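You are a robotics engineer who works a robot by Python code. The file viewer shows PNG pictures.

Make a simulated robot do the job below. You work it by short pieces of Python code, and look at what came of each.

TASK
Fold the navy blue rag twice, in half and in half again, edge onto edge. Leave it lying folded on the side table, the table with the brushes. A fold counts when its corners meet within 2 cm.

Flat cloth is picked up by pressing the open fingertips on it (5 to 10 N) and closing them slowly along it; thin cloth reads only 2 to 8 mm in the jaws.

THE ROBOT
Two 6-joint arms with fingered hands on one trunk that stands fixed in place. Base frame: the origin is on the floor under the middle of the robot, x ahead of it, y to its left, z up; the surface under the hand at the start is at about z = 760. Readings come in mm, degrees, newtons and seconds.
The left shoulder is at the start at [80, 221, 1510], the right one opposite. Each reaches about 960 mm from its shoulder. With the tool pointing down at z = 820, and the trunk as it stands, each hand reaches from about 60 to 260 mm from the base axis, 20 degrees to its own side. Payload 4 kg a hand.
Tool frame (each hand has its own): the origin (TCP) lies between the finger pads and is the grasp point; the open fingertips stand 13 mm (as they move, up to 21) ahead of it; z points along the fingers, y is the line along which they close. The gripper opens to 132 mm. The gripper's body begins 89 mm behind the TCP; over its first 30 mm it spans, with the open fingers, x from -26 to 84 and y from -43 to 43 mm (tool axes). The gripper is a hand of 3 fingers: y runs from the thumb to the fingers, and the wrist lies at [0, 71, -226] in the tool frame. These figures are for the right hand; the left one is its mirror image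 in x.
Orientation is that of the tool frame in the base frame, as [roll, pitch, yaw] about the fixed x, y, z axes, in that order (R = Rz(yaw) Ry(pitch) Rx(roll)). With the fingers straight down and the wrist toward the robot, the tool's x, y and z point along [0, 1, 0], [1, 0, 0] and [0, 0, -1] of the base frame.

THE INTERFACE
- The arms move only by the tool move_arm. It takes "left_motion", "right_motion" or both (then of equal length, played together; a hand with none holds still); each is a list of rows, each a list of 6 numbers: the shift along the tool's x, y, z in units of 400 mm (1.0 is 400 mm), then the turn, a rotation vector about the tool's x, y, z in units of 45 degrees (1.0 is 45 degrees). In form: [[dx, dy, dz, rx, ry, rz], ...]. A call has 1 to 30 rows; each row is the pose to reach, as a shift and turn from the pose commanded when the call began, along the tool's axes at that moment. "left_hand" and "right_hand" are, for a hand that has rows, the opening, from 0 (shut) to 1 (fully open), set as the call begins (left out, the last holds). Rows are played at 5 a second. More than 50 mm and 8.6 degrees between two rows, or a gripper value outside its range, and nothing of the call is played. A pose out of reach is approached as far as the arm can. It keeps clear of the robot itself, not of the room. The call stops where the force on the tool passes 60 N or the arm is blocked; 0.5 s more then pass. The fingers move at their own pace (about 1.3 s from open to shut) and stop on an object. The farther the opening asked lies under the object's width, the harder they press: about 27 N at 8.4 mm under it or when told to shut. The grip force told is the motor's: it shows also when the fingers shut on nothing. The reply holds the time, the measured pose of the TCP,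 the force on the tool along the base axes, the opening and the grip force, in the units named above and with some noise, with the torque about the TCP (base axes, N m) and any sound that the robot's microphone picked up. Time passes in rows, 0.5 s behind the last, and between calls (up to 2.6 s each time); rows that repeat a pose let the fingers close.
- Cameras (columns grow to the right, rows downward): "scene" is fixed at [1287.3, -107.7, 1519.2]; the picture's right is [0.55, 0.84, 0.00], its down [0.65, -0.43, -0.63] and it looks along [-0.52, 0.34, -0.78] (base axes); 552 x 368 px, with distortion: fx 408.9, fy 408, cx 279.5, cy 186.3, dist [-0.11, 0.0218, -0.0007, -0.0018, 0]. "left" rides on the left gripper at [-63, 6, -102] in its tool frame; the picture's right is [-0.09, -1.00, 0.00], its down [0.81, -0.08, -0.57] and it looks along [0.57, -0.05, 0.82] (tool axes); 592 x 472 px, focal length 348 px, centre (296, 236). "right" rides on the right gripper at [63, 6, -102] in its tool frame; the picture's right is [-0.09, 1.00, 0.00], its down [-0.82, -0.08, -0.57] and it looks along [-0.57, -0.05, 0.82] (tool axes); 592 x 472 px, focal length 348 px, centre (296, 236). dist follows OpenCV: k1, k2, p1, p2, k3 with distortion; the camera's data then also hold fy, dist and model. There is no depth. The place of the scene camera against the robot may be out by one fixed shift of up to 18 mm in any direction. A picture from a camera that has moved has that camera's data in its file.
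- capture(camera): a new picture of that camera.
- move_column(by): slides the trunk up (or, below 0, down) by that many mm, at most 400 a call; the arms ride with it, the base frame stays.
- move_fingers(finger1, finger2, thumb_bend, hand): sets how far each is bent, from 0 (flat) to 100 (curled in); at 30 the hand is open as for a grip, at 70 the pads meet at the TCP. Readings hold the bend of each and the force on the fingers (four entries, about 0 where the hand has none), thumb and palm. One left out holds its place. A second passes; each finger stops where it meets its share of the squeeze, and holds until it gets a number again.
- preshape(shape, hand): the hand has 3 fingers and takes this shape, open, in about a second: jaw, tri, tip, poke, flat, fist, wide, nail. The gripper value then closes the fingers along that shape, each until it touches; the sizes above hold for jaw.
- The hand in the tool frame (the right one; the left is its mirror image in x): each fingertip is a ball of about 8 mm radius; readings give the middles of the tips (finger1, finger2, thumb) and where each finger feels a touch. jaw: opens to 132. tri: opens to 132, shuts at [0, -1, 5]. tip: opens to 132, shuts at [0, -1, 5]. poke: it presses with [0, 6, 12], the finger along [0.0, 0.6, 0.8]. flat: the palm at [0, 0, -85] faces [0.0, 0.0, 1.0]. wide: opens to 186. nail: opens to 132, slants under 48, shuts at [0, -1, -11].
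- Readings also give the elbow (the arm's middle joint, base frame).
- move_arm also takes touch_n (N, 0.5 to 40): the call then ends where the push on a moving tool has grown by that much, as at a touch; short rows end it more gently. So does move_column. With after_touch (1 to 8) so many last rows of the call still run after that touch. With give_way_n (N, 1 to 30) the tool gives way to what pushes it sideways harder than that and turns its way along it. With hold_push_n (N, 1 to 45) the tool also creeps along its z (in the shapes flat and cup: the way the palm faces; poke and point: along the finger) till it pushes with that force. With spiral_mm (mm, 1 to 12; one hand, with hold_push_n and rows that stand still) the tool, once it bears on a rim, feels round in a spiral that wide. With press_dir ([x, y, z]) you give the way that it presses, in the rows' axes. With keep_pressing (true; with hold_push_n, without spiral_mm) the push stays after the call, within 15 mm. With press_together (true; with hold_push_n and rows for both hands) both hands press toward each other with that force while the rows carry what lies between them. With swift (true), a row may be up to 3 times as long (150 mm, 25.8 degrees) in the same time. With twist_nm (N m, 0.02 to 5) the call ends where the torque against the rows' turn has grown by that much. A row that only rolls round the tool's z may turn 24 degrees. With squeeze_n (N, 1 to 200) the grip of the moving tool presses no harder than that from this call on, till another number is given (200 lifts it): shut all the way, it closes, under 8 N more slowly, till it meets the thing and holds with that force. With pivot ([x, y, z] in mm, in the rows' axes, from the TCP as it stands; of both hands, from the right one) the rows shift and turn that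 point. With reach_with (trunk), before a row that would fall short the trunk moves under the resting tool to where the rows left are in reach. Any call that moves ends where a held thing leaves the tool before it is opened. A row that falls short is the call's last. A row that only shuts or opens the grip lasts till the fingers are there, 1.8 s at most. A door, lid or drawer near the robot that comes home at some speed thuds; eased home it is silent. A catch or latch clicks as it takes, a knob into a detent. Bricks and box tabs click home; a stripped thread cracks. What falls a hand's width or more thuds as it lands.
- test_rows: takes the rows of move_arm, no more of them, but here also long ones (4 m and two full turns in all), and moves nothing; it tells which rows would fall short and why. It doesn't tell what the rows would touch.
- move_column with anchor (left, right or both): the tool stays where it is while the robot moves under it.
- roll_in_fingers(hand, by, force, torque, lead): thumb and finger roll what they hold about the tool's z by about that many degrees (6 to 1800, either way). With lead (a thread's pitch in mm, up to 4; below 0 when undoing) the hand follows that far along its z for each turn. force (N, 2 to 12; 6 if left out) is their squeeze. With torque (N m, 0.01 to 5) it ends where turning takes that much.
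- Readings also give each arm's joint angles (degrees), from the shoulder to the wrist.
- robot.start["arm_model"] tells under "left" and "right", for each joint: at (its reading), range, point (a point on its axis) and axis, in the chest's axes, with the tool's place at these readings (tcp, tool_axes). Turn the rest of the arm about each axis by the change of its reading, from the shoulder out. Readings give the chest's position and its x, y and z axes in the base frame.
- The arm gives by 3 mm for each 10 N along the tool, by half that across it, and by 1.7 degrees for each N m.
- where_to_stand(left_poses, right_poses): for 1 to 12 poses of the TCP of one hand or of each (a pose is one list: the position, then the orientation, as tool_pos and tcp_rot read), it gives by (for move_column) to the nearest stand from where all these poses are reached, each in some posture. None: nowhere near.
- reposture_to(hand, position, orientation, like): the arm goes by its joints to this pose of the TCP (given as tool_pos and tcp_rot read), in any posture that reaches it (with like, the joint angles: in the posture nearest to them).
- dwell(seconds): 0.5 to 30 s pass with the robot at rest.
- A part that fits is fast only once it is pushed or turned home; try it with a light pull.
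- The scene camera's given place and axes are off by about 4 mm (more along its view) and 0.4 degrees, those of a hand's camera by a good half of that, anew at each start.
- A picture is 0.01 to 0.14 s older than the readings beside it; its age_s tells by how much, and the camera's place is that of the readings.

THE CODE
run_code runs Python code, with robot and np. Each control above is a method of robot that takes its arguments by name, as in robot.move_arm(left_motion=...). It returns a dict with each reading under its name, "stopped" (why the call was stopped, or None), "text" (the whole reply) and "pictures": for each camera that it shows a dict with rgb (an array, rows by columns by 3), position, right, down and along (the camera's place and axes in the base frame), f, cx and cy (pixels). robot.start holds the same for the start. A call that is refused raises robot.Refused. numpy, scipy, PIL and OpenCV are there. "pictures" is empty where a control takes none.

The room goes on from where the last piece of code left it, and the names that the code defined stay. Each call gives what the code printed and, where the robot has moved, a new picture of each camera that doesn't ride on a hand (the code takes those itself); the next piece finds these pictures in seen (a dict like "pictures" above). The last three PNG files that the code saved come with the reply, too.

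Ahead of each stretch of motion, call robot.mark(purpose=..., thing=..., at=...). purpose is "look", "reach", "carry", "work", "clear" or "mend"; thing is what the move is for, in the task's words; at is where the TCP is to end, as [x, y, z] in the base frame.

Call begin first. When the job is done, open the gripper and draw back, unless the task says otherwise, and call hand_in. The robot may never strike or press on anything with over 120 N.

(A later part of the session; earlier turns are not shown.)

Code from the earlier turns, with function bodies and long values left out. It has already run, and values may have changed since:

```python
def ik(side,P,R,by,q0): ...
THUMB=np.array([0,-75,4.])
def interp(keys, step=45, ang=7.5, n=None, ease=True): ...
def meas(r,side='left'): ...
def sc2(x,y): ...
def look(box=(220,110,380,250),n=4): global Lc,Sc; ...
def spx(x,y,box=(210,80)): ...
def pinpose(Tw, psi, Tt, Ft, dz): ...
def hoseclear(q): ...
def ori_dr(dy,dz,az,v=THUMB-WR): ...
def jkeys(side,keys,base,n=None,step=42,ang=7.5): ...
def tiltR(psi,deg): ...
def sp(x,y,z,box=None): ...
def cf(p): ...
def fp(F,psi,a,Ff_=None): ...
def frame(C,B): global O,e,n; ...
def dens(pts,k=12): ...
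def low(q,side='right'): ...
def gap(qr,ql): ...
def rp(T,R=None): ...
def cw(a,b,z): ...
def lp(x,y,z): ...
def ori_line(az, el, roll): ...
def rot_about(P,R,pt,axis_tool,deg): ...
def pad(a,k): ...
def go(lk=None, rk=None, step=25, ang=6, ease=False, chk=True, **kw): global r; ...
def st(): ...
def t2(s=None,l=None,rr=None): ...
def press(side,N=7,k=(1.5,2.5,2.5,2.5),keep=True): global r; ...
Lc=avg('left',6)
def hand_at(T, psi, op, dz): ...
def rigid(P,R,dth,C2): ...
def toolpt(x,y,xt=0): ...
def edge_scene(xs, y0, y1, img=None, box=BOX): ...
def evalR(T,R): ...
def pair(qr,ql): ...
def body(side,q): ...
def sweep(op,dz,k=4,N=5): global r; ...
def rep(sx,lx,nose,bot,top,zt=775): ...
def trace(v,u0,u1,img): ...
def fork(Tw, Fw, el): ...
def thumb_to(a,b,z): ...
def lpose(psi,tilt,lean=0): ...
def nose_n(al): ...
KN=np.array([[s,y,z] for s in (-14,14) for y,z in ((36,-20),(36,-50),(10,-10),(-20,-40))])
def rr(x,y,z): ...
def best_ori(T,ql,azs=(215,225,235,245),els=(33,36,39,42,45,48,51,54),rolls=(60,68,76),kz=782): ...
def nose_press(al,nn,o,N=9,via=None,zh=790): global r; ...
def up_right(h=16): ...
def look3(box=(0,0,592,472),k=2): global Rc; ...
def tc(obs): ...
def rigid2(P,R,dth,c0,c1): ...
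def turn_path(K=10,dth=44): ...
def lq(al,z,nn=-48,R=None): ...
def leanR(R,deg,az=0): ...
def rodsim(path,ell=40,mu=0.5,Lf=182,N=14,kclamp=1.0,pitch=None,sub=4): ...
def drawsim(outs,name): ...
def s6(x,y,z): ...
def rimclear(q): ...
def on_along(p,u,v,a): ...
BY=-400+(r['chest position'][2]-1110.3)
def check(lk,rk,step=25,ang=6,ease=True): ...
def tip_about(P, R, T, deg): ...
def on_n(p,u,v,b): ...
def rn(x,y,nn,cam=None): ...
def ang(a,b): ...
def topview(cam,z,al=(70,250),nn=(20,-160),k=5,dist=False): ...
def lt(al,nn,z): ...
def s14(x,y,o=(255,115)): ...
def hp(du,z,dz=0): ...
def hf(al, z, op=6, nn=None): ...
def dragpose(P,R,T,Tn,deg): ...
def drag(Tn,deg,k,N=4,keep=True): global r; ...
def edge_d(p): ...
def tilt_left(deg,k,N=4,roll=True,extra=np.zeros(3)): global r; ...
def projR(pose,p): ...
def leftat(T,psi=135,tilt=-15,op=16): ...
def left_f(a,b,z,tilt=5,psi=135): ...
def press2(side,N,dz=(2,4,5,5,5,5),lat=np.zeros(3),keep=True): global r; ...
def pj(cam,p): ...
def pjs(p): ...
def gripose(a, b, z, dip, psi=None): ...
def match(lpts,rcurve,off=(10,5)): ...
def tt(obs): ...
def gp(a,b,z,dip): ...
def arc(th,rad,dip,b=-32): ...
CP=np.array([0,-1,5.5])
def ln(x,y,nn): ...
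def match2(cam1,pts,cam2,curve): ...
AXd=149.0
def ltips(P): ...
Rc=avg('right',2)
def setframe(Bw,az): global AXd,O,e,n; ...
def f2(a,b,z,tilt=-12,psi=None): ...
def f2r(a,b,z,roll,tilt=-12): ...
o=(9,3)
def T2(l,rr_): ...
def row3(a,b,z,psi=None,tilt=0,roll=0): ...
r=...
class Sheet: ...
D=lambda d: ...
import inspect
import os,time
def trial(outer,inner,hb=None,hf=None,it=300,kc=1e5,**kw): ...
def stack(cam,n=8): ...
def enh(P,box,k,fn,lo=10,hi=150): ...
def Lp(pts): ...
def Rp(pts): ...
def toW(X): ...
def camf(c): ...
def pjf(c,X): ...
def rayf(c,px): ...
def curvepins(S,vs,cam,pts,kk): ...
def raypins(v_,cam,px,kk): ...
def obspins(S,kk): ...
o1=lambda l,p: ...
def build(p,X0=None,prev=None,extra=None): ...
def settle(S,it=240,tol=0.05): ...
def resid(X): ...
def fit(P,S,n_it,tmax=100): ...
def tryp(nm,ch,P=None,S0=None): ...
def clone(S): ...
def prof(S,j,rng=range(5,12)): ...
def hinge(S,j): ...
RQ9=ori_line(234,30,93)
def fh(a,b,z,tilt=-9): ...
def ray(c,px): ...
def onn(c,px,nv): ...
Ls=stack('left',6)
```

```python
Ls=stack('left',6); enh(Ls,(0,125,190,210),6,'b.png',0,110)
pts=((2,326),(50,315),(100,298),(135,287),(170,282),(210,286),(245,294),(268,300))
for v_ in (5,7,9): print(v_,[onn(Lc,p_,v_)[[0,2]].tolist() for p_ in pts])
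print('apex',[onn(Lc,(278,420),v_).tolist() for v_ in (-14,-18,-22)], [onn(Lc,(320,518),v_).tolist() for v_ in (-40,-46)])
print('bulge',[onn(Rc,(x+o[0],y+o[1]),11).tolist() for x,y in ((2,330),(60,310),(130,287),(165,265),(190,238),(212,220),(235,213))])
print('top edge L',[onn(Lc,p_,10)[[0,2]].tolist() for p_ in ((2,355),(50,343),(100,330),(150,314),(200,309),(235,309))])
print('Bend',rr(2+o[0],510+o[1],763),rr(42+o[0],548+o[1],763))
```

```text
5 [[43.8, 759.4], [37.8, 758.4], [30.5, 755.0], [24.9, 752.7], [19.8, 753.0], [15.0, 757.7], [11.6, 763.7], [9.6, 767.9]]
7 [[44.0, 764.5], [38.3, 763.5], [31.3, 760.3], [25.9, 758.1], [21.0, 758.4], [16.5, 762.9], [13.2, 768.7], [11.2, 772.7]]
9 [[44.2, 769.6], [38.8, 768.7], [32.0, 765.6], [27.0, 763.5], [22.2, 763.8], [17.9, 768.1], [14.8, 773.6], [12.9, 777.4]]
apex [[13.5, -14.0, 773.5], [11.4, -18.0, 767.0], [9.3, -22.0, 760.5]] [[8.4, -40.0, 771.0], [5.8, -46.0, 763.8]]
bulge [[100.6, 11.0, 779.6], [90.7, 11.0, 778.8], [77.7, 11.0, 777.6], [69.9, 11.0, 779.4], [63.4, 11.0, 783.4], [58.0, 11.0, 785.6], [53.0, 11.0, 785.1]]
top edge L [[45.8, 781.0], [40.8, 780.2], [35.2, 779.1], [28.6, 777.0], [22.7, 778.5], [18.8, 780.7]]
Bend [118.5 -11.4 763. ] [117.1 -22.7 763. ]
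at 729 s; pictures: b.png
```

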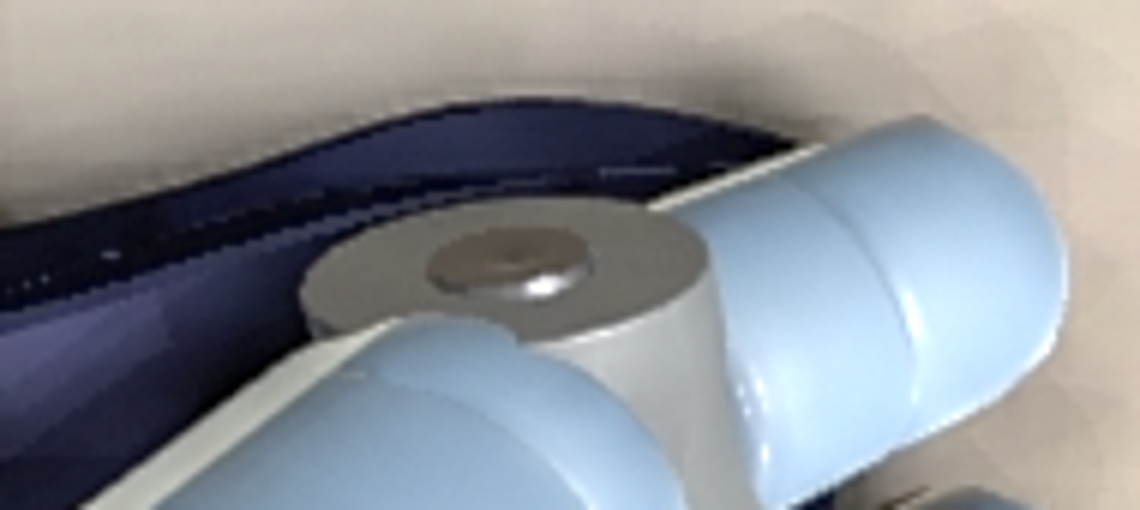

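```python
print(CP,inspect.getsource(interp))
R0=meas(r,'right')
lk=[fh(-6,-10,792,-40),fh(0,-10,830,-38),gripose(70,-12,880,58),gripose(128,-25,852,58)]
rk=[R0,rp(cw(92,-34,805),RQ9),rp(cw(104,-85,832),ori_line(240,31,93)),rp(cw(108,-125,826),ori_line(240,31,93))]
_=check(lk,rk)
```

```text
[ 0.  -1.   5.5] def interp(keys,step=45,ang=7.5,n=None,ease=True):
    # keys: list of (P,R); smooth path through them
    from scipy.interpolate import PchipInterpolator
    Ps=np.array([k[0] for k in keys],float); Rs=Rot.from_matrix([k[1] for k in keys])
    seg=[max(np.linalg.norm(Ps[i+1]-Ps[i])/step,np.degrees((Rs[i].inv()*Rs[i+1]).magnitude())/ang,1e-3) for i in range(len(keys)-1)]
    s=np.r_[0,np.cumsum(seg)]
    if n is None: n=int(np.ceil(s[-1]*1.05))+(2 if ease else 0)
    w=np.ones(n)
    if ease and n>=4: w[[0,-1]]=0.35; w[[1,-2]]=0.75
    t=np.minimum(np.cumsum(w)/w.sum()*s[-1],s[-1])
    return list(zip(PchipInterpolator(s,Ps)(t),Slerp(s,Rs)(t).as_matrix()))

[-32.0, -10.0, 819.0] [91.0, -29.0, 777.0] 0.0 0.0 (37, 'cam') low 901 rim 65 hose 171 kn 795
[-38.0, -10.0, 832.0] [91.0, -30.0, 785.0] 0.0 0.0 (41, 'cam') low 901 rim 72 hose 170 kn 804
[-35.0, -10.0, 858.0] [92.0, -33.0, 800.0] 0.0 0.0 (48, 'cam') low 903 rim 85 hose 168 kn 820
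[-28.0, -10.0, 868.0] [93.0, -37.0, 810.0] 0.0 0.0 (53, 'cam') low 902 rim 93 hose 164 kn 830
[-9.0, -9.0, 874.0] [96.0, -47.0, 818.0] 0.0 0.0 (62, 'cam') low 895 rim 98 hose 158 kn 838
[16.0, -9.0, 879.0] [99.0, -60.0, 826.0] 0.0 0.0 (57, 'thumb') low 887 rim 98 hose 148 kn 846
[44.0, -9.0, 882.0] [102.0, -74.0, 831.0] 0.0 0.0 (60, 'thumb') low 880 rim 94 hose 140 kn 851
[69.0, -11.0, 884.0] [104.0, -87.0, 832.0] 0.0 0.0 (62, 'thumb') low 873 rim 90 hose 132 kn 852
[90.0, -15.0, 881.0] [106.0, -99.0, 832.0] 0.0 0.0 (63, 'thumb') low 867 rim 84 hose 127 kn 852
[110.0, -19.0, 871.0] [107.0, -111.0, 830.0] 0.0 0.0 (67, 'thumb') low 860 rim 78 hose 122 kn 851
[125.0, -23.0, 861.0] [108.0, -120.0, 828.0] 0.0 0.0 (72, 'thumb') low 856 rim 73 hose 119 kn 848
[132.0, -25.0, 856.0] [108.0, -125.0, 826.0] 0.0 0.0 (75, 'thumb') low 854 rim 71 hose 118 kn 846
at 729 s; pictures: none, as the robot has not moved
```

```python
robot.mark(purpose='reach',thing='navy blue rag',at=lk[-1][0].round().tolist())
go(lk,rk,ease=True,left_hand=0.19)
look3(); Lc_i,Rc_i=Lc,Rc
```

```text
rows 12 err 0.0 gap 37.0 hose 118.0 low 854.0
t 731.8 None L [[145.7, -12.7, 836.3], [144.2, -36.9, 837.1], [110.7, -24.6, 859.6]] [1.0, 0.1, -0.2] R thumb [106.2, -123.6, 822.1] [-0.2, 0.0, 0.0]
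at 732 s; pictures: scene, b.png, c.png, a.png
```

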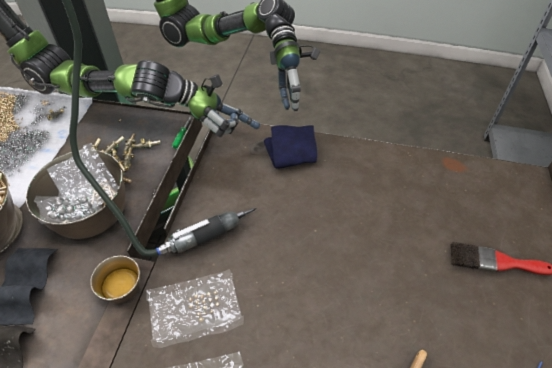

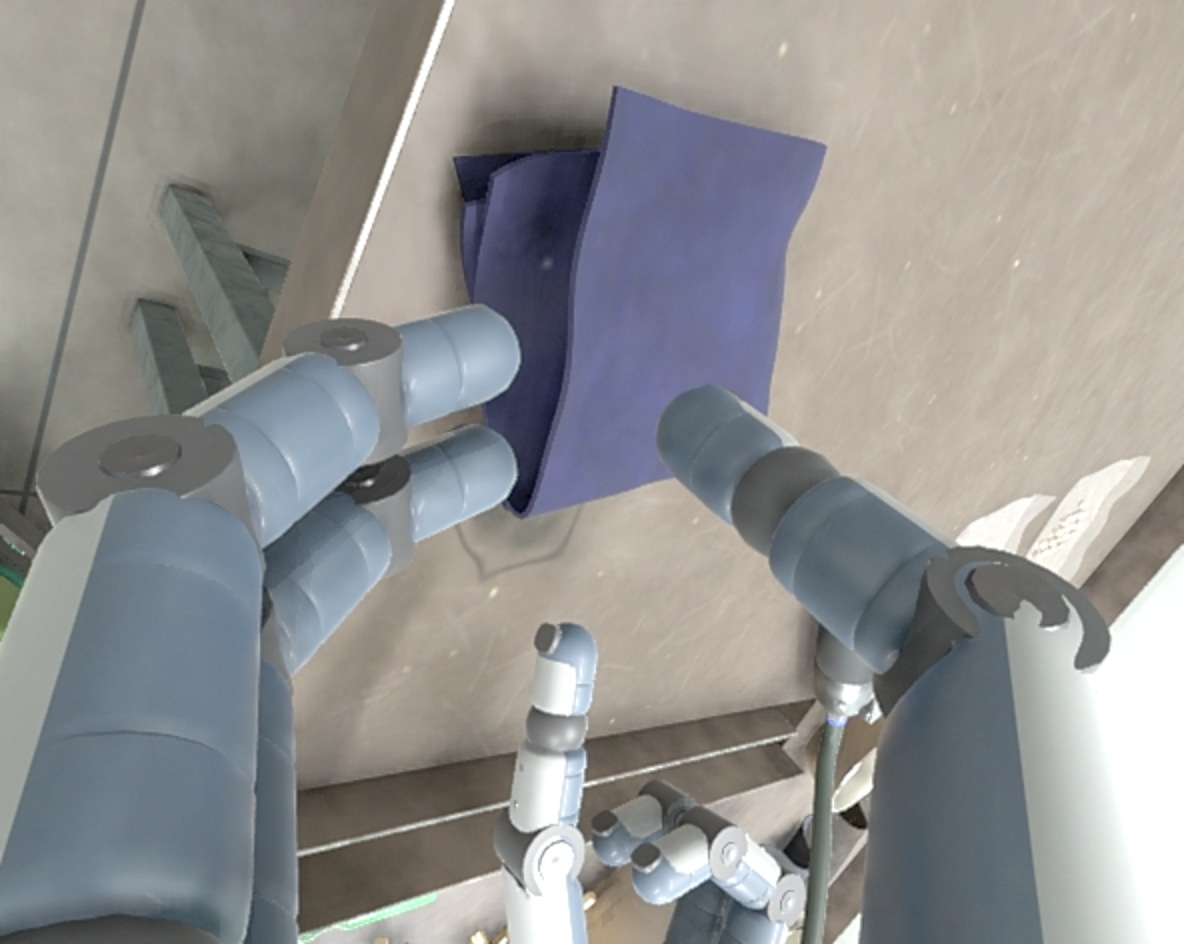

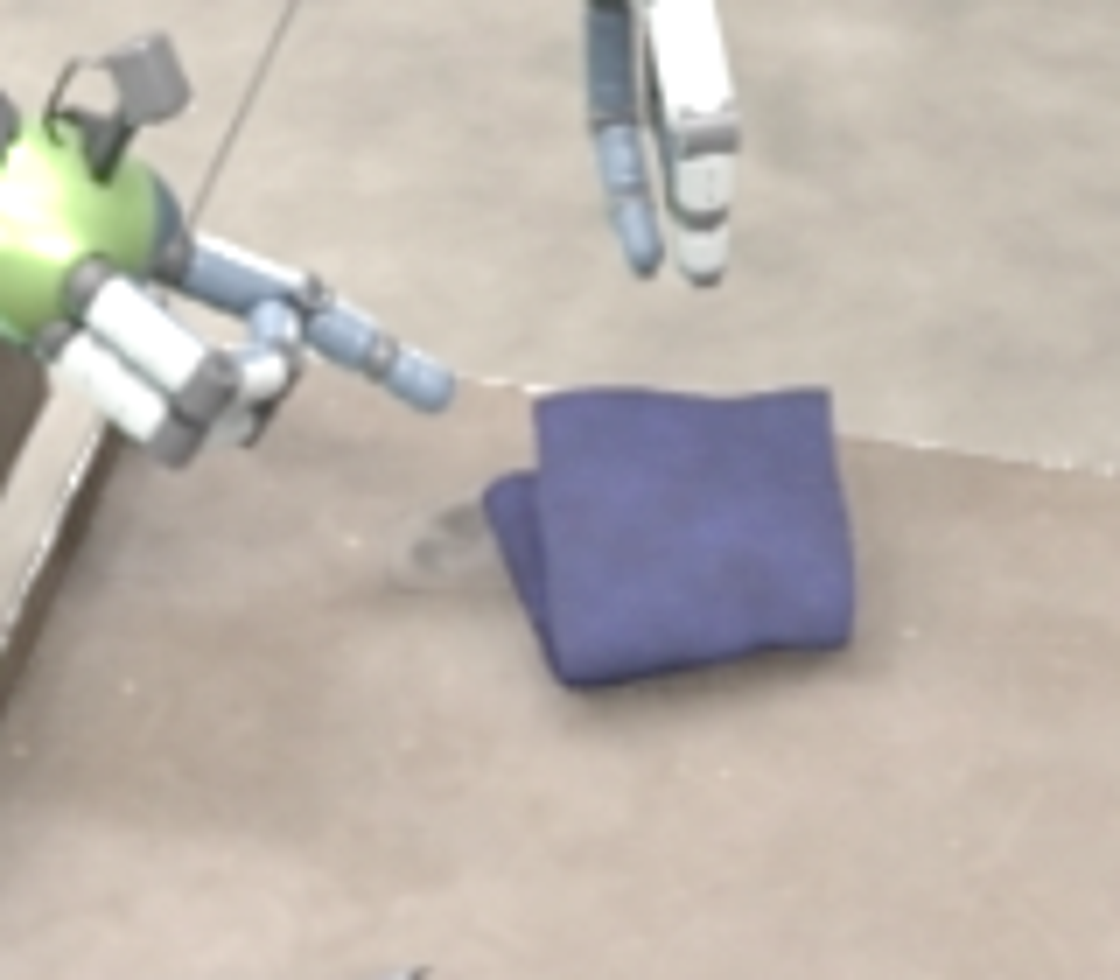

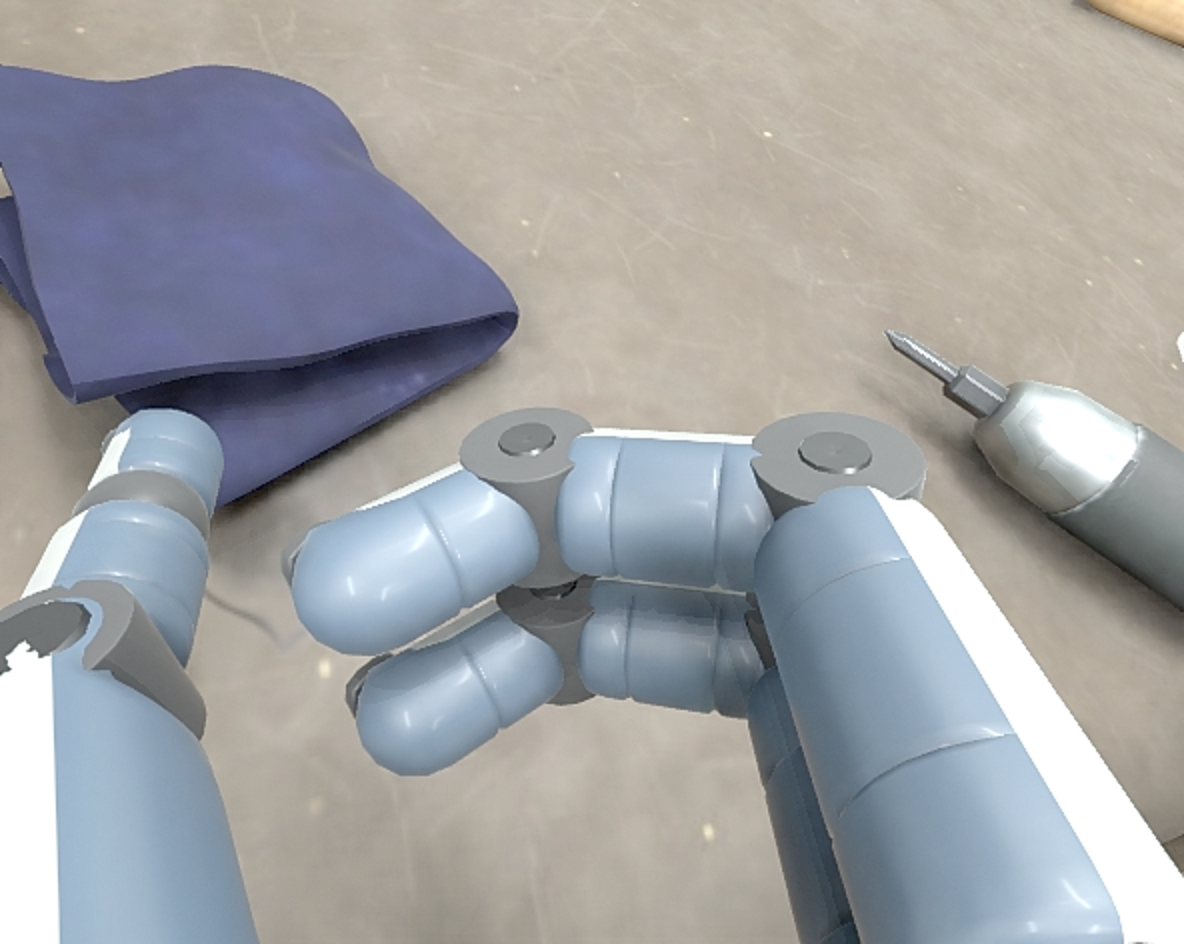

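```python
print('C',t2(s=(830,388),l=(617,87)))
match([(617,87),(660,102),(700,114),(750,126),(790,137),(815,143)],[(-25,62),(0,66),(40,73),(80,81),(120,83),(160,76),(200,66),(240,67),(280,76),(320,92),(345,115)],off=o)
print('NR',T2((522,516),(76,403)),t2(s=(533,400),l=(522,516)))
print('B',lp(454,158,762.5),'A',lp(466,203,765),lp(466,203,770),'D',lp(493,175,770),lp(493,175,775),lp(493,175,780))
print('NL',cf(sp(483,492,763)),'hemb',[rr(x+o[0],y+o[1],763).tolist() for x,y in ((222,506),(350,435),(470,370))],'junc',rr(518+o[0],320+o[1],775),cf(sp(568,686,772)))
print('tip',T2((826,147),(335,105)),'nose',[lp(x,y,775).tolist() for x,y in ((826,147),(808,195),(790,238),(783,290),(770,400))])
print('base end R',[rr(x+o[0],y+o[1],763).tolist() for x,y in ((2,285),(30,318),(115,397))])
```

```text
C ([96.5, 21.7, 801.8], 1.4)
(617, 87) [ 96.4  20.3 801. ] 8.5
(660, 102) [ 83.6  17.5 799.5] 0.5
(700, 114) [ 67.7  14.5 795. ] 0.2
(750, 126) [ 51.7  12.1 796. ] 0.7
(790, 137) [ 37.7   9.7 797. ] 0.8
(815, 143) [ 24.1   7.5 794. ] 0.2
NR ([114.5, -88.3, 799.9], [1.2, 1.2]) ([114.3, -85.2, 802.2], 0.7)
B [116.3  -1.1 762.5] A [114.3 -11.3 765. ] [116.5  -9.9 770. ] D [109.3  -3.6 770. ] [111.7  -2.4 775. ] [114.1  -1.1 780. ]
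NL [ 110.3 -105.2  763. ] hemb [[100.1, -106.9, 763.0], [61.5, -104.5, 763.0], [17.5, -102.3, 763.0]] junc [  -1.1 -100.1  775. ] [  0.5 -97.8 772. ]
tip ([2.4, 3.5, 780.2], [0.2, 0.2]) nose [[-3.6, 2.3, 775.0], [-1.0, -12.1, 775.0], [2.3, -25.7, 775.0], [-0.9, -44.1, 775.0], [-10.0, -90.2, 775.0]]
base end R [[116.5, -14.2, 763.0], [114.9, -28.4, 763.0], [107.6, -63.1, 763.0]]
at 732 s; pictures: none, as the robot has not moved
```

```python
print(KN,THUMB,r['right_fingertips'])
FT=np.array(r['right_fingertips'])[:2]
qr0=np.array(r['right_joint angles'])
for T_ in ((106,-16),(80,-25)):
  for az in (200,210,220,232):
    for el in (20,30,42):
      for roll in (93,125,155):
        P=rp(cw(*T_,774),ori_line(az,el,roll)); q,er=ik('right',*P,BY,qr0)
        if er<1 and rimclear(q)>=18 and hoseclear(q)[0]>=25 and low(q)>812:
            print(T_,az,el,roll,'tips',[cf(P[0]+P[1]@t).round().tolist() for t in FT],'kn',[cf(P[0]+P[1]@t).round().tolist() for t in KN[:2]],'cam',cf(P[0]+P[1]@[63,6,-102]).round().tolist())
```

```text
6.0]
(106, -16) 210 42 155 tips [[131.0, -42.0, 837.0], [119.0, -61.0, 829.0]] kn [[79.0, -57.0, 877.0], [103.0, -74.0, 884.0]] cam [194.0, -39.0, 890.0]
(106, -16) 220 20 93 tips [[120.0, -78.0, 810.0], [123.0, -85.0, 787.0]] kn [[75.0, -124.0, 792.0], [100.0, -137.0, 800.0]] cam [150.0, -110.0, 879.0]
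(106, -16) 220 20 125 tips [[127.0, -71.0, 817.0], [118.0, -83.0, 799.0]] kn [[73.0, -108.0, 834.0], [98.0, -124.0, 834.0]] cam [182.0, -94.0, 874.0]
(106, -16) 220 20 155 tips [[137.0, -64.0, 819.0], [120.0, -78.0, 809.0]] kn [[91.0, -84.0, 865.0], [112.0, -106.0, 860.0]] cam [207.0, -87.0, 854.0]
(106, -16) 220 30 93 tips [[116.0, -72.0, 820.0], [121.0, -82.0, 799.0]] kn [[72.0, -121.0, 805.0], [98.0, -132.0, 817.0]] cam [140.0, -92.0, 896.0]
(106, -16) 220 30 125 tips [[123.0, -64.0, 827.0], [116.0, -78.0, 810.0]] kn [[68.0, -98.0, 844.0], [92.0, -114.0, 849.0]] cam [172.0, -77.0, 891.0]
(106, -16) 220 30 155 tips [[132.0, -57.0, 828.0], [116.0, -72.0, 819.0]] kn [[83.0, -70.0, 872.0], [104.0, -92.0, 872.0]] cam [200.0, -74.0, 873.0]
(106, -16) 220 42 93 tips [[111.0, -63.0, 830.0], [118.0, -76.0, 812.0]] kn [[68.0, -114.0, 820.0], [92.0, -122.0, 836.0]] cam [127.0, -69.0, 910.0]
(106, -16) 220 42 125 tips [[117.0, -53.0, 836.0], [112.0, -71.0, 821.0]] kn [[60.0, -84.0, 853.0], [84.0, -99.0, 863.0]] cam [159.0, -54.0, 906.0]
(106, -16) 220 42 155 tips [[126.0, -46.0, 837.0], [111.0, -62.0, 829.0]] kn [[72.0, -52.0, 877.0], [93.0, -73.0, 884.0]] cam [188.0, -54.0, 890.0]
(106, -16) 232 20 93 tips [[107.0, -80.0, 810.0], [108.0, -87.0, 787.0]] kn [[53.0, -116.0, 792.0], [75.0, -134.0, 800.0]] cam [130.0, -117.0, 879.0]
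(106, -16) 232 20 125 tips [[115.0, -74.0, 817.0], [104.0, -84.0, 799.0]] kn [[55.0, -99.0, 834.0], [76.0, -120.0, 834.0]] cam [164.0, -108.0, 874.0]
(106, -16) 232 20 155 tips [[126.0, -70.0, 819.0], [107.0, -79.0, 809.0]] kn [[78.0, -80.0, 865.0], [93.0, -105.0, 860.0]] cam [190.0, -107.0, 854.0]
(106, -16) 232 30 93 tips [[104.0, -73.0, 820.0], [107.0, -84.0, 799.0]] kn [[51.0, -112.0, 805.0], [74.0, -128.0, 817.0]] cam [124.0, -98.0, 896.0]
(106, -16) 232 30 125 tips [[112.0, -66.0, 827.0], [103.0, -79.0, 810.0]] kn [[51.0, -88.0, 844.0], [72.0, -109.0, 849.0]] cam [158.0, -90.0, 891.0]
(106, -16) 232 30 155 tips [[123.0, -62.0, 828.0], [104.0, -72.0, 819.0]] kn [[72.0, -64.0, 872.0], [88.0, -90.0, 872.0]] cam [186.0, -92.0, 873.0]
(106, -16) 232 42 93 tips [[101.0, -63.0, 830.0], [105.0, -78.0, 812.0]] kn [[49.0, -104.0, 820.0], [70.0, -117.0, 836.0]] cam [116.0, -72.0, 910.0]
(106, -16) 232 42 125 tips [[109.0, -54.0, 836.0], [100.0, -71.0, 821.0]] kn [[46.0, -73.0, 853.0], [67.0, -93.0, 863.0]] cam [150.0, -65.0, 906.0]
(106, -16) 232 42 155 tips [[119.0, -50.0, 837.0], [101.0, -62.0, 829.0]] kn [[66.0, -44.0, 877.0], [81.0, -69.0, 884.0]] cam [178.0, -70.0, 890.0]
(80, -25) 200 20 125 tips [[118.0, -69.0, 817.0], [115.0, -84.0, 799.0]] kn [[80.0, -122.0, 834.0], [110.0, -130.0, 834.0]] cam [178.0, -72.0, 874.0]
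(80, -25) 200 20 155 tips [[125.0, -60.0, 819.0], [114.0, -78.0, 809.0]] kn [[90.0, -94.0, 865.0], [116.0, -108.0, 860.0]] cam [200.0, -57.0, 854.0]
(80, -25) 200 30 93 tips [[109.0, -74.0, 820.0], [117.0, -82.0, 799.0]] kn [[84.0, -135.0, 805.0], [112.0, -137.0, 817.0]] cam [138.0, -85.0, 896.0]
(80, -25) 200 30 125 tips [[112.0, -64.0, 827.0], [110.0, -80.0, 810.0]] kn [[72.0, -115.0, 844.0], [101.0, -122.0, 849.0]] cam [163.0, -60.0, 891.0]
(80, -25) 200 30 155 tips [[119.0, -54.0, 828.0], [109.0, -74.0, 819.0]] kn [[77.0, -84.0, 872.0], [104.0, -97.0, 872.0]] cam [188.0, -47.0, 873.0]
(80, -25) 200 42 93 tips [[101.0, -67.0, 830.0], [112.0, -78.0, 812.0]] kn [[78.0, -130.0, 820.0], [103.0, -130.0, 836.0]] cam [118.0, -68.0, 910.0]
(80, -25) 200 42 125 tips [[103.0, -56.0, 836.0], [104.0, -75.0, 821.0]] kn [[60.0, -105.0, 853.0], [87.0, -111.0, 863.0]] cam [143.0, -43.0, 906.0]
(80, -25) 200 42 155 tips [[109.0, -46.0, 837.0], [101.0, -67.0, 829.0]] kn [[61.0, -70.0, 877.0], [87.0, -83.0, 884.0]] cam [170.0, -32.0, 890.0]
(80, -25) 210 20 93 tips [[104.0, -84.0, 810.0], [109.0, -90.0, 787.0]] kn [[68.0, -137.0, 792.0], [96.0, -146.0, 800.0]] cam [140.0, -109.0, 879.0]
(80, -25) 210 20 125 tips [[110.0, -75.0, 817.0], [104.0, -89.0, 799.0]] kn [[64.0, -121.0, 834.0], [91.0, -133.0, 834.0]] cam [168.0, -88.0, 874.0]
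(80, -25) 210 20 155 tips [[119.0, -67.0, 819.0], [104.0, -83.0, 809.0]] kn [[78.0, -95.0, 865.0], [101.0, -113.0, 860.0]] cam [192.0, -77.0, 854.0]
(80, -25) 210 30 93 tips [[100.0, -78.0, 820.0], [106.0, -88.0, 799.0]] kn [[65.0, -134.0, 805.0], [92.0, -141.0, 817.0]] cam [127.0, -94.0, 896.0]
(80, -25) 210 30 125 tips [[105.0, -69.0, 827.0], [100.0, -85.0, 810.0]] kn [[56.0, -112.0, 844.0], [83.0, -124.0, 849.0]] cam [156.0, -74.0, 891.0]
(80, -25) 210 30 155 tips [[113.0, -61.0, 828.0], [100.0, -78.0, 819.0]] kn [[67.0, -82.0, 872.0], [91.0, -100.0, 872.0]] cam [182.0, -65.0, 873.0]
(80, -25) 210 42 93 tips [[93.0, -70.0, 830.0], [102.0, -82.0, 812.0]] kn [[60.0, -128.0, 820.0], [85.0, -132.0, 836.0]] cam [110.0, -73.0, 910.0]
(80, -25) 210 42 125 tips [[97.0, -60.0, 836.0], [95.0, -78.0, 821.0]] kn [[46.0, -100.0, 853.0], [72.0, -111.0, 863.0]] cam [139.0, -54.0, 906.0]
(80, -25) 210 42 155 tips [[105.0, -51.0, 837.0], [93.0, -70.0, 829.0]] kn [[53.0, -66.0, 877.0], [77.0, -84.0, 884.0]] cam [168.0, -48.0, 890.0]
(80, -25) 220 20 93 tips [[94.0, -87.0, 810.0], [97.0, -94.0, 787.0]] kn [[49.0, -134.0, 792.0], [74.0, -146.0, 800.0]] cam [124.0, -118.0, 879.0]
(80, -25) 220 20 125 tips [[101.0, -80.0, 817.0], [92.0, -92.0, 799.0]] kn [[47.0, -117.0, 834.0], [72.0, -133.0, 834.0]] cam [156.0, -103.0, 874.0]
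(80, -25) 220 20 155 tips [[111.0, -73.0, 819.0], [94.0, -87.0, 809.0]] kn [[65.0, -93.0, 865.0], [86.0, -115.0, 860.0]] cam [181.0, -96.0, 854.0]
(80, -25) 220 30 93 tips [[90.0, -81.0, 820.0], [95.0, -91.0, 799.0]] kn [[46.0, -130.0, 805.0], [72.0, -141.0, 817.0]] cam [114.0, -101.0, 896.0]
(80, -25) 220 30 125 tips [[97.0, -72.0, 827.0], [90.0, -87.0, 810.0]] kn [[42.0, -107.0, 844.0], [66.0, -123.0, 849.0]] cam [146.0, -86.0, 891.0]
(80, -25) 220 30 155 tips [[106.0, -66.0, 828.0], [90.0, -81.0, 819.0]] kn [[57.0, -79.0, 872.0], [78.0, -101.0, 872.0]] cam [174.0, -82.0, 873.0]
(80, -25) 220 42 93 tips [[85.0, -72.0, 830.0], [92.0, -86.0, 812.0]] kn [[42.0, -123.0, 820.0], [66.0, -132.0, 836.0]] cam [101.0, -78.0, 910.0]
(80, -25) 220 42 125 tips [[91.0, -62.0, 836.0], [86.0, -80.0, 821.0]] kn [[34.0, -93.0, 853.0], [58.0, -108.0, 863.0]] cam [133.0, -64.0, 906.0]
(80, -25) 220 42 155 tips [[100.0, -55.0, 837.0], [85.0, -71.0, 829.0]] kn [[46.0, -61.0, 877.0], [67.0, -82.0, 884.0]] cam [162.0, -63.0, 890.0]
(80, -25) 232 20 93 tips [[81.0, -88.0, 810.0], [82.0, -96.0, 787.0]] kn [[27.0, -125.0, 792.0], [49.0, -143.0, 800.0]] cam [104.0, -126.0, 879.0]
(80, -25) 232 20 125 tips [[89.0, -83.0, 817.0], [78.0, -93.0, 799.0]] kn [[29.0, -108.0, 834.0], [50.0, -129.0, 834.0]] cam [138.0, -117.0, 874.0]
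(80, -25) 232 20 155 tips [[100.0, -79.0, 819.0], [81.0, -88.0, 809.0]] kn [[52.0, -89.0, 865.0], [67.0, -114.0, 860.0]] cam [164.0, -116.0, 854.0]
(80, -25) 232 30 93 tips [[78.0, -82.0, 820.0], [81.0, -93.0, 799.0]] kn [[25.0, -120.0, 805.0], [48.0, -137.0, 817.0]] cam [98.0, -107.0, 896.0]
(80, -25) 232 30 125 tips [[86.0, -75.0, 827.0], [77.0, -88.0, 810.0]] kn [[25.0, -97.0, 844.0], [46.0, -118.0, 849.0]] cam [132.0, -98.0, 891.0]
(80, -25) 232 30 155 tips [[97.0, -70.0, 828.0], [78.0, -82.0, 819.0]] kn [[46.0, -73.0, 872.0], [62.0, -99.0, 872.0]] cam [160.0, -101.0, 873.0]
(80, -25) 232 42 93 tips [[75.0, -72.0, 830.0], [79.0, -87.0, 812.0]] kn [[23.0, -113.0, 820.0], [44.0, -126.0, 836.0]] cam [90.0, -81.0, 910.0]
(80, -25) 232 42 125 tips [[83.0, -64.0, 836.0], [74.0, -80.0, 821.0]] kn [[20.0, -82.0, 853.0], [41.0, -102.0, 863.0]] cam [124.0, -74.0, 906.0]
(80, -25) 232 42 155 tips [[93.0, -59.0, 837.0], [75.0, -72.0, 829.0]] kn [[40.0, -53.0, 877.0], [55.0, -78.0, 884.0]] cam [152.0, -79.0, 890.0]
at 732 s; pictures: none, as the robot has not moved
```

```python
class Sh2(Sheet):
    def __init__(s,Lgb=47,G=3000,h=2.5,yld=65,Nx=17,Ny=16,ke=1e5):
        s.a=228/Nx; s.b=214/Ny; s.h=h; s.EI=Lgb**3; s.y=np.radians(yld); s.Nx=Nx; M=Ny+1
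        idx=lambda i,j:i*M+j; s.idx=idx; T=[]
        for i in range(Nx):
            for j in range(Ny):
                p,q,u,v=idx(i,j),idx(i+1,j),idx(i+1,j+1),idx(i,j+1)
                T+= [(p,q,u),(p,u,v)] if (i+j)%2==0 else [(p,q,v),(q,u,v)]
        s.T=np.array(T); s.ij=np.array([(i,j) for i in range(Nx+1) for j in range(M)]); s.uv=s.ij*[s.a,s.b]; E={}
        for t in T:
            for k in range(3): E.setdefault(tuple(sorted((t[k],t[(k+1)%3]))),[]).append((t[k],t[(k+1)%3],t[(k+2)%3]))
        s.E=np.array(list(E)); s.l0=np.linalg.norm(s.uv[s.E[:,0]]-s.uv[s.E[:,1]],axis=1); s.dg=s.l0>16; s.ke=np.where(s.dg,2*G,ke)
        s.H=np.array([(v[0][0],v[0][1],v[0][2],v[1][2]) for v in E.values() if len(v)==2])
        le=np.linalg.norm(s.uv[s.H[:,0]]-s.uv[s.H[:,1]],axis=1); s.kb=s.EI*le**2/(s.a*s.b); s.th0=np.zeros(len(s.H))
        d=s.ij[s.H[:,0]]-s.ij[s.H[:,1]]; s.mid=(s.ij[s.H[:,0]]+s.ij[s.H[:,1]])/2; s.iline=d[:,0]==0; s.jline=d[:,1]==0
        s.m=np.zeros(len(s.ij)); np.add.at(s.m,s.T.ravel(),s.a*s.b/6); s.kc=3e4; s.pins=[]; s.prev=None
    def rep(s):
        X=s.X; P=lambda i,j:X[s.idx(i,j)]; B=P(0,0); ex=B-P(6,0); ex[2]=0; ex/=np.linalg.norm(ex); ey=np.array([-ex[1],ex[0],0]); L=s.Nx
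        f=lambda p:[round((p-B)@ex),round((p-B)@ey),round(p[2]+761.5)]
        return dict(A=f(P(0,16)),D=f(P(L,16)),C=f(P(L,0)),NL=f(P(0,8)),NR=f(P(L,8)),tip=f(min((P(i,0) for i in range(5,12)),key=lambda p:p@ex)),top=round(max(P(i,0)[2] for i in (9,10,11,12))+761.5))
def mk(p,S0=None):
    S=Sh2(Lgb=p['L'],G=p['G'],ke=p['ke'],h=p['h']); S.fold(R=11,c=8.4)
    ref=S.prev.copy()
    def zone(tab):
        # tab: (near junction, middle, free edge) dicts
        return lambda l,q: tab[0 if q<2 else 1 if q<5 else 2].get(l,0)
    S.rest(zone(p['o']),zone(p['i']),zone(p['hb']),zone(p['hf']))
    if S0 is not None: S.X=S0.X.copy(); S.prev=S0.prev.copy()
    return settle(S,300,0.08)
cu={14:-20}; du={15:-18,16:-12}
Q0=dict(L=46,G=3000,ke=1e5,h=2.5,o=({8:100},{8:100,9:50,**cu},{8:30,9:75,10:10,**cu}),i=({8:100},{8:70,9:50},{8:50,9:60,**du}),hb=({8:100},)*3,hf=({8:85},)*3)
t0=time.time(); M0=mk(Q0); print(M0.rep(),round(time.time()-t0))
for nm,ch in (('G1500',dict(G=1500)),('G10000',dict(G=10000)),('L49',dict(L=49)),('hf70',dict(hf=({8:70},)*3)),('hf105',dict(hf=({8:105},)*3)),('o9',dict(o=({8:100},{8:70,9:70,**cu},{9:85,10:30,**cu}))),('i9',dict(i=({8:100},{8:40,9:80},{9:90,**du})))):
    print(nm,mk({**Q0,**ch},M0).rep(),round(time.time()-t0))
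print('real: A(-1,-10) D(-5,-2,774) C(-21,21,801) NL(0,-104) NR(3,-86,801) tip(-114,780) top 797')
```

```text
{'A': [6, -2, 765], 'D': [5, 7, 770], 'C': [-7, 13, 784], 'NL': [2, -107, 765], 'NR': [8, -90, 797], 'tip': [-112, 0, 779], 'top': 785} 1
G1500 {'A': [6, -1, 765], 'D': [5, 8, 770], 'C': [-7, 13, 782], 'NL': [2, -107, 766], 'NR': [9, -90, 794], 'tip': [-111, 0, 780], 'top': 785} 1
G10000 {'A': [6, -4, 765], 'D': [7, 3, 770], 'C': [-8, 13, 785], 'NL': [1, -107, 764], 'NR': [6, -91, 802], 'tip': [-112, 0, 779], 'top': 785} 2
L49 {'A': [6, -2, 765], 'D': [5, 7, 770], 'C': [-8, 13, 790], 'NL': [2, -107, 766], 'NR': [8, -91, 799], 'tip': [-112, 0, 780], 'top': 786} 2
hf70 {'A': [6, -2, 765], 'D': [6, 7, 770], 'C': [-8, 14, 788], 'NL': [2, -107, 765], 'NR': [8, -89, 800], 'tip': [-112, 0, 779], 'top': 785} 3
hf105 {'A': [6, -2, 765], 'D': [5, 7, 770], 'C': [-7, 12, 779], 'NL': [2, -107, 765], 'NR': [8, -92, 795], 'tip': [-111, 0, 780], 'top': 785} 3
o9 {'A': [4, -1, 765], 'D': [3, 7, 770], 'C': [-13, 15, 784], 'NL': [1, -107, 766], 'NR': [5, -88, 799], 'tip': [-116, -1, 778], 'top': 785} 3
i9 {'A': [11, -5, 765], 'D': [0, 12, 769], 'C': [-11, 16, 784], 'NL': [3, -107, 764], 'NR': [7, -86, 797], 'tip': [-114, 0, 777], 'top': 785} 4
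real: A(-1,-10) D(-5,-2,774) C(-21,21,801) NL(0,-104) NR(3,-86,801) tip(-114,780) top 797
at 732 s; pictures: none, as the robot has not moved
```

```python
look3(); st()
match([(605,150),(590,215),(575,280),(570,350),(558,430),(540,490)],[(-15,100),(2,165),(15,205),(27,260),(38,300),(55,345),(72,385)],off=o)
RQa=ori_line(207,24,90)
GA=[gp(118,0,815,42),gp(98,1,799,40),gp(76,1,797,40)]
print('approach'); _=check(GA,None)
print('lift+enter'); _=check(GA+[gp(62,-3,822,32),gp(22,-8,850,22)],[rp(cw(125,-105,812),ori_line(222,27,92)),rp(cw(125,-105,812),ori_line(215,26,92)),rp(cw(118,-92,800),RQa),rp(cw(95,-58,788),RQa),rp(cw(70,-30,778),RQa)],step=35,ang=8)
ql=np.array(r['left_joint angles']); qr,er=ik('right',*rp(cw(70,-30,772),RQa),BY,np.array(r['right_joint angles'])); print(er,rimclear(qr),low(qr))
for P in (gp(22,-8,850,22),gp(-20,-10,870,15),gp(-40,-10,875,10),gp(-30,-10,880,0),gp(60,-10,835,30),gp(103,-14,783,45)):
    ql,er=ik('left',*P,BY,ql); print(round(er,1),ql.round(),pair(qr,ql)[:2])
```

```text
t 731.8 None L [[145.7, -12.7, 836.3], [144.2, -36.9, 837.1], [110.7, -24.6, 859.6]] [1.0, 0.1, -0.2] R thumb [106.2, -123.6, 822.1] [-0.2, 0.0, 0.0]
(605, 150) [ 97.5   8.1 800.5] 1.0
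(590, 215) [100.2  -5.2 801. ] 0.6
(575, 280) [102.8 -20.  801. ] 1.0
(570, 350) [105.1 -35.7 805. ] 0.4
(558, 430) [108.9 -55.6 808.5] 0.5
(540, 490) [112.5 -74.1 807.5] 0.3
approach
[132.0, -20.0, 849.0] [106.0, -124.0, 823.0] 0.0 0.0 (78, 'thumb') low 855 rim 70 hose 120 kn 845
[133.0, -12.0, 841.0] [106.0, -124.0, 823.0] 0.0 0.0 (85, 'thumb') low 855 rim 70 hose 120 kn 845
[129.0, -4.0, 829.0] [106.0, -124.0, 823.0] 0.0 0.0 (91, 'thumb') low 855 rim 70 hose 120 kn 845
[122.0, 0.0, 817.0] [106.0, -124.0, 823.0] 0.0 0.0 (95, 'thumb') low 855 rim 70 hose 120 kn 845
[104.0, 1.0, 802.0] [106.0, -124.0, 823.0] 0.0 0.0 (97, 'thumb') low 855 rim 70 hose 120 kn 845
[89.0, 1.0, 800.0] [106.0, -124.0, 823.0] 0.0 0.0 (94, 'thumb') low 855 rim 70 hose 120 kn 845
[81.0, 1.0, 800.0] [106.0, -124.0, 823.0] 0.0 0.0 (91, 'thumb') low 855 rim 70 hose 120 kn 845
lift+enter
[132.0, -20.0, 849.0] [110.0, -120.0, 820.0] 0.0 0.0 (75, 'thumb') low 853 rim 66 hose 133 kn 842
[133.0, -11.0, 840.0] [117.0, -113.0, 816.0] 0.0 0.0 (75, 'thumb') low 849 rim 60 hose 158 kn 836
[128.0, -3.0, 828.0] [122.0, -107.0, 812.0] 0.0 0.0 (74, 'thumb') low 845 rim 53 hose 188 kn 830
[119.0, 1.0, 813.0] [126.0, -105.0, 812.0] 0.0 0.0 (75, 'thumb') low 844 rim 49 hose 214 kn 827
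[97.0, 1.0, 801.0] [124.0, -104.0, 812.0] 0.0 0.0 (74, 'thumb') low 845 rim 48 hose 238 kn 826
[77.0, 0.0, 802.0] [119.0, -95.0, 802.0] 0.0 0.0 (61, 'thumb') low 852 rim 41 hose 258 kn 814
[69.0, -3.0, 822.0] [110.0, -78.0, 794.0] 0.0 0.0 (44, 'thumb') low 865 rim 47 hose 261 kn 804
[53.0, -5.0, 837.0] [91.0, -53.0, 786.0] 0.0 0.0 (29, 'thumb') low 880 rim 48 hose 251 kn 797
[36.0, -7.0, 847.0] [77.0, -37.0, 780.0] 0.0 0.0 (27, 'thumb') low 894 rim 53 hose 241 kn 791
[28.0, -8.0, 851.0] [70.0, -30.0, 778.0] 0.0 0.0 (28, 'thumb') low 903 rim 50 hose 236 kn 789
1.7407811490088672e-12 44 904
0.0 [ 25.  18.   0.  74. 113. -47.  75.] (30, 'cam')
0.0 [ 22.  24.   0.  64. 127. -49.  62.] (28, 'fa7')
0.0 [ 21.  28.   0.  55. 136. -54.  53.] (17, 'h170')
0.0 [ 21.  30.   0.  44. 147. -67.  43.] (17, 'h110')
0.0 [ 28.  14.   0.  82.  98. -48.  90.] (22, 'thumb2')
0.0 [ 30.  11.   0.  87.  76. -51. 105.] (9, 'thumb2')
at 732 s; pictures: b.png, c.png, a.png
```

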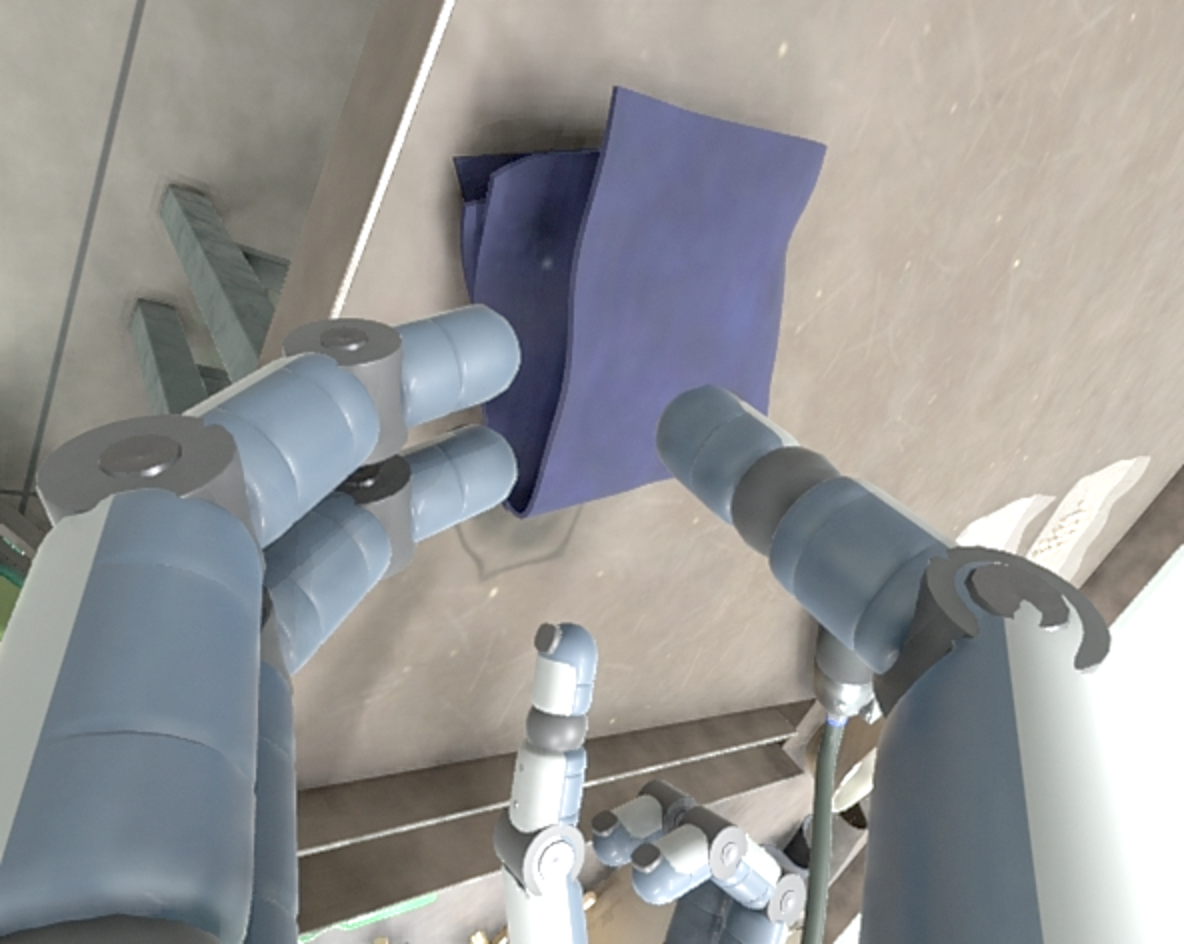

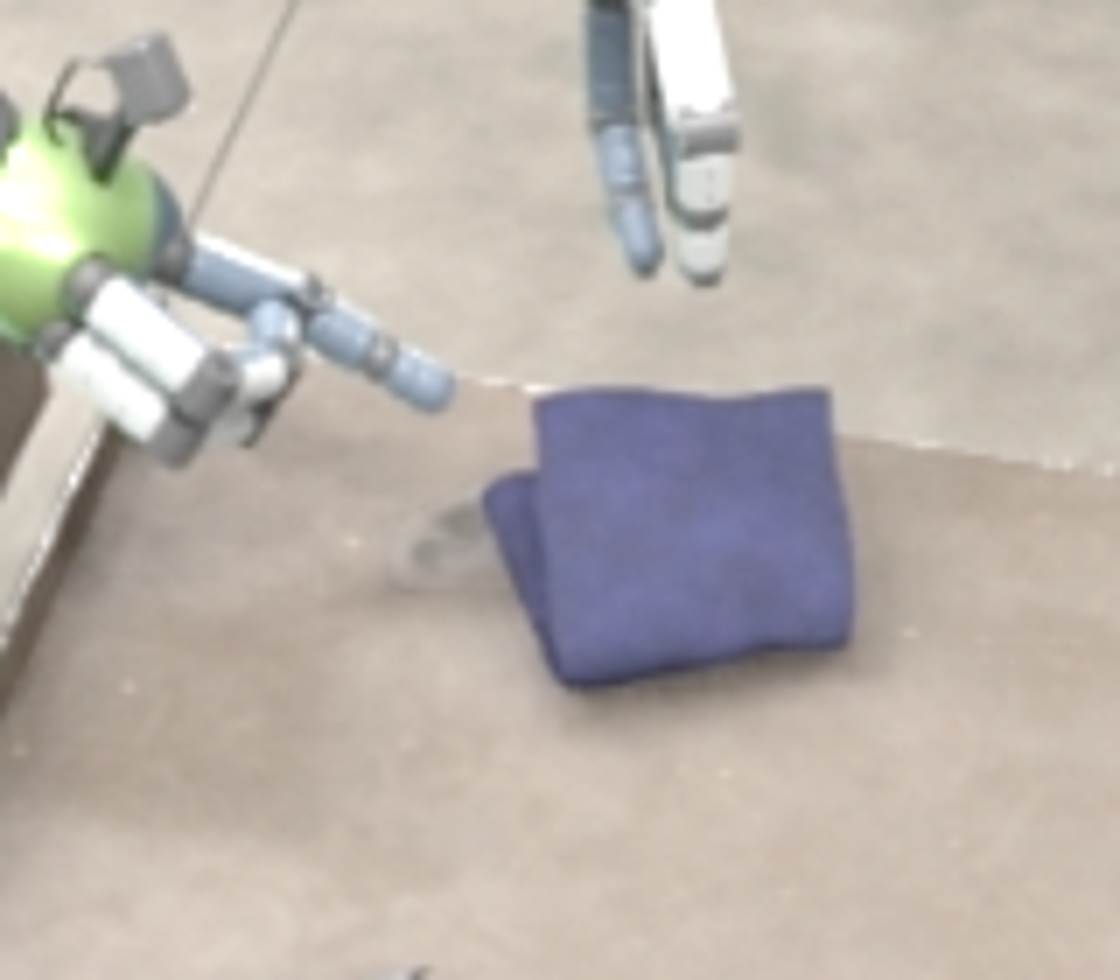

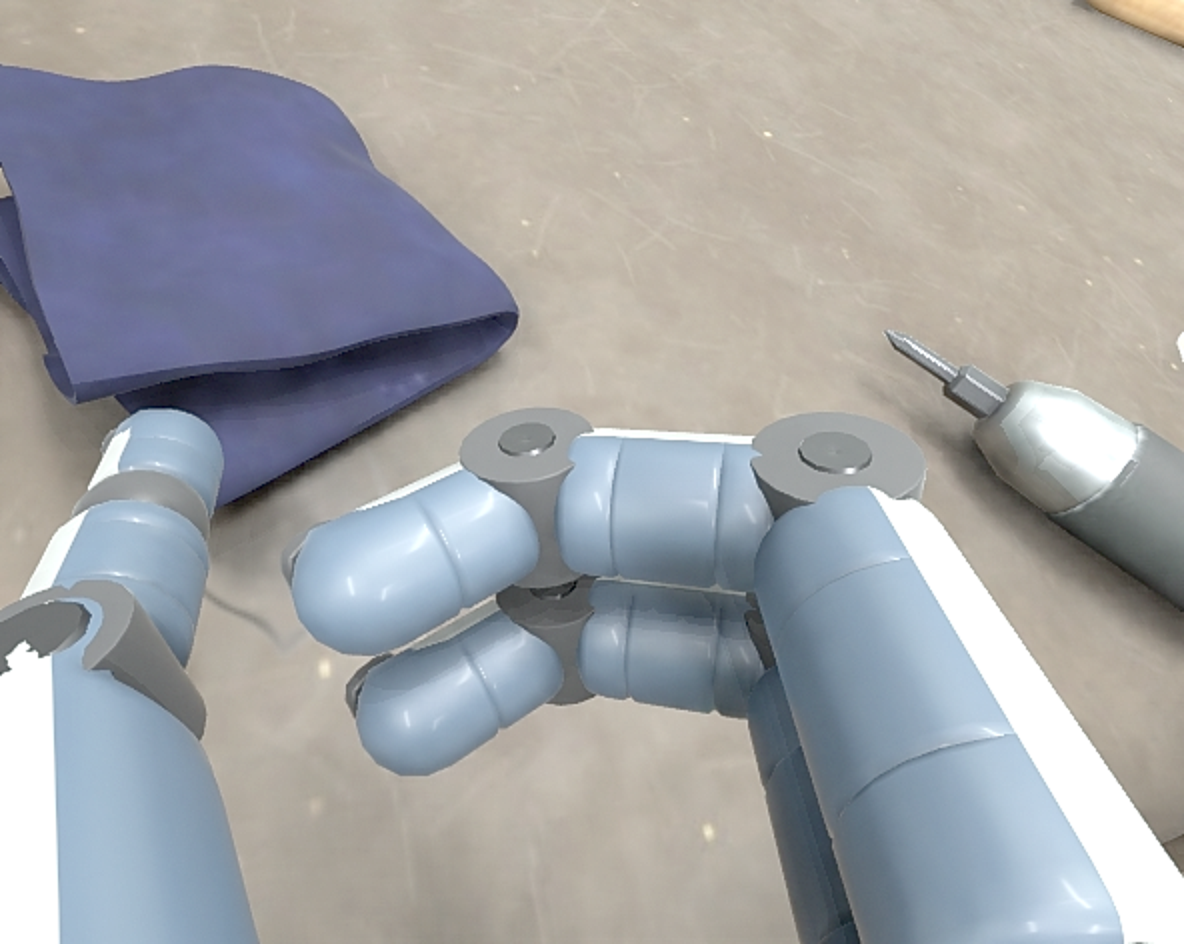

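```python
old={k:cw(*v_) for k,v_ in dict(B=(116.3,-1.1,763),A=(114.3,-11.3,765),D=(111,-3,774),C=(96.5,21,801),NR=(114.5,-87,801),NL=(108,-106,763),junc=(0,-99,774),tip=(2.4,3.5,780),Cend0=(99,1,801),Cf=(67.7,14.5,795),grip=(75,0,797),basefree=(22,5.5,763)).items()}
setframe(old['B'],163)
print({k:cf(v_).tolist() for k,v_ in old.items()}); print('edge',edge_d(old['B']),edge_d(cw(130,0,763)))
def g3(a,b,z,dip,psi=None):
    R=tiltR(AXd if psi is None else psi,-(90-dip)); return (cw(a,b,z)-R@CP,R)
RQa=ori_line(208,24,90)
ql=np.array(r['left_joint angles']); qr,er=ik('right',*rp(cw(70,-38,772),RQa),BY,np.array(r['right_joint angles'])); print(er,rimclear(qr),low(qr))
for P in (g3(22,-8,850,22,156),g3(-20,-14,870,15),g3(-36,-16,875,10),g3(60,-12,835,30),g3(103,-15,783,45)):
    ql,er=ik('left',*P,BY,ql); print(round(er,1),ql.round(),pair(qr,ql)[:2])
```

```text
{'B': [114.0, -0.0, 763.0], 'A': [112.5, -10.3, 765.0], 'D': [108.8, -2.2, 774.0], 'C': [93.1, 21.0, 801.0], 'NR': [116.7, -85.9, 801.0], 'NL': [111.2, -105.2, 763.0], 'junc': [3.0, -103.9, 774.0], 'tip': [0.0, -1.4, 780.0], 'Cend0': [96.6, 1.2, 801.0], 'Cf': [64.7, 13.0, 795.0], 'grip': [72.7, -1.1, 797.0], 'basefree': [19.5, 1.7, 763.0]}
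edge 15.844247471928732 1.7170859861858647
6.319331315534825e-13 43 895
0.0 [ 27.  21.   0.  70. 112. -53.  77.] (40, 'thumb')
0.0 [ 21.  22.   0.  66. 128. -46.  60.] (32, 'fa7')
0.0 [ 20.  25.   0.  59. 138. -51.  51.] (20, 'h170')
0.0 [ 27.  12.   0.  85.  97. -44.  90.] (26, 'thumb2')
0.0 [ 29.  10.   0.  89.  75. -48. 107.] (14, 'thumb2')
at 732 s; pictures: none, as the robot has not moved
```

```python
lk=[g3(128,8,822,48,153),g3(112,9.5,802,44,151),g3(92,5.5,800,44,151),g3(71,0.6,799,44,151)]
rk=[rp(cw(118,-122,820),ori_line(228,28,92)),rp(cw(128,-112,812),ori_line(213,26,91))]
robot.mark(purpose='reach',thing='navy blue rag',at=lk[-1][0].round().tolist())
go(lk,rk,ease=True,step=14,left_hand=0.16)
look3()
```

```text
rows 11 err 0.0 gap 79.0 hose 124.0 low 839.0
t 734.6 None L [[81.8, 17.6, 785.3], [86.5, -6.7, 786.2], [59.4, 0.9, 813.9]] [0.0, 0.5, 0.0] R thumb [129.3, -112.8, 810.7] [-0.6, -0.6, 0.2]
at 735 s; pictures: scene, b.png, c.png, a.png
```

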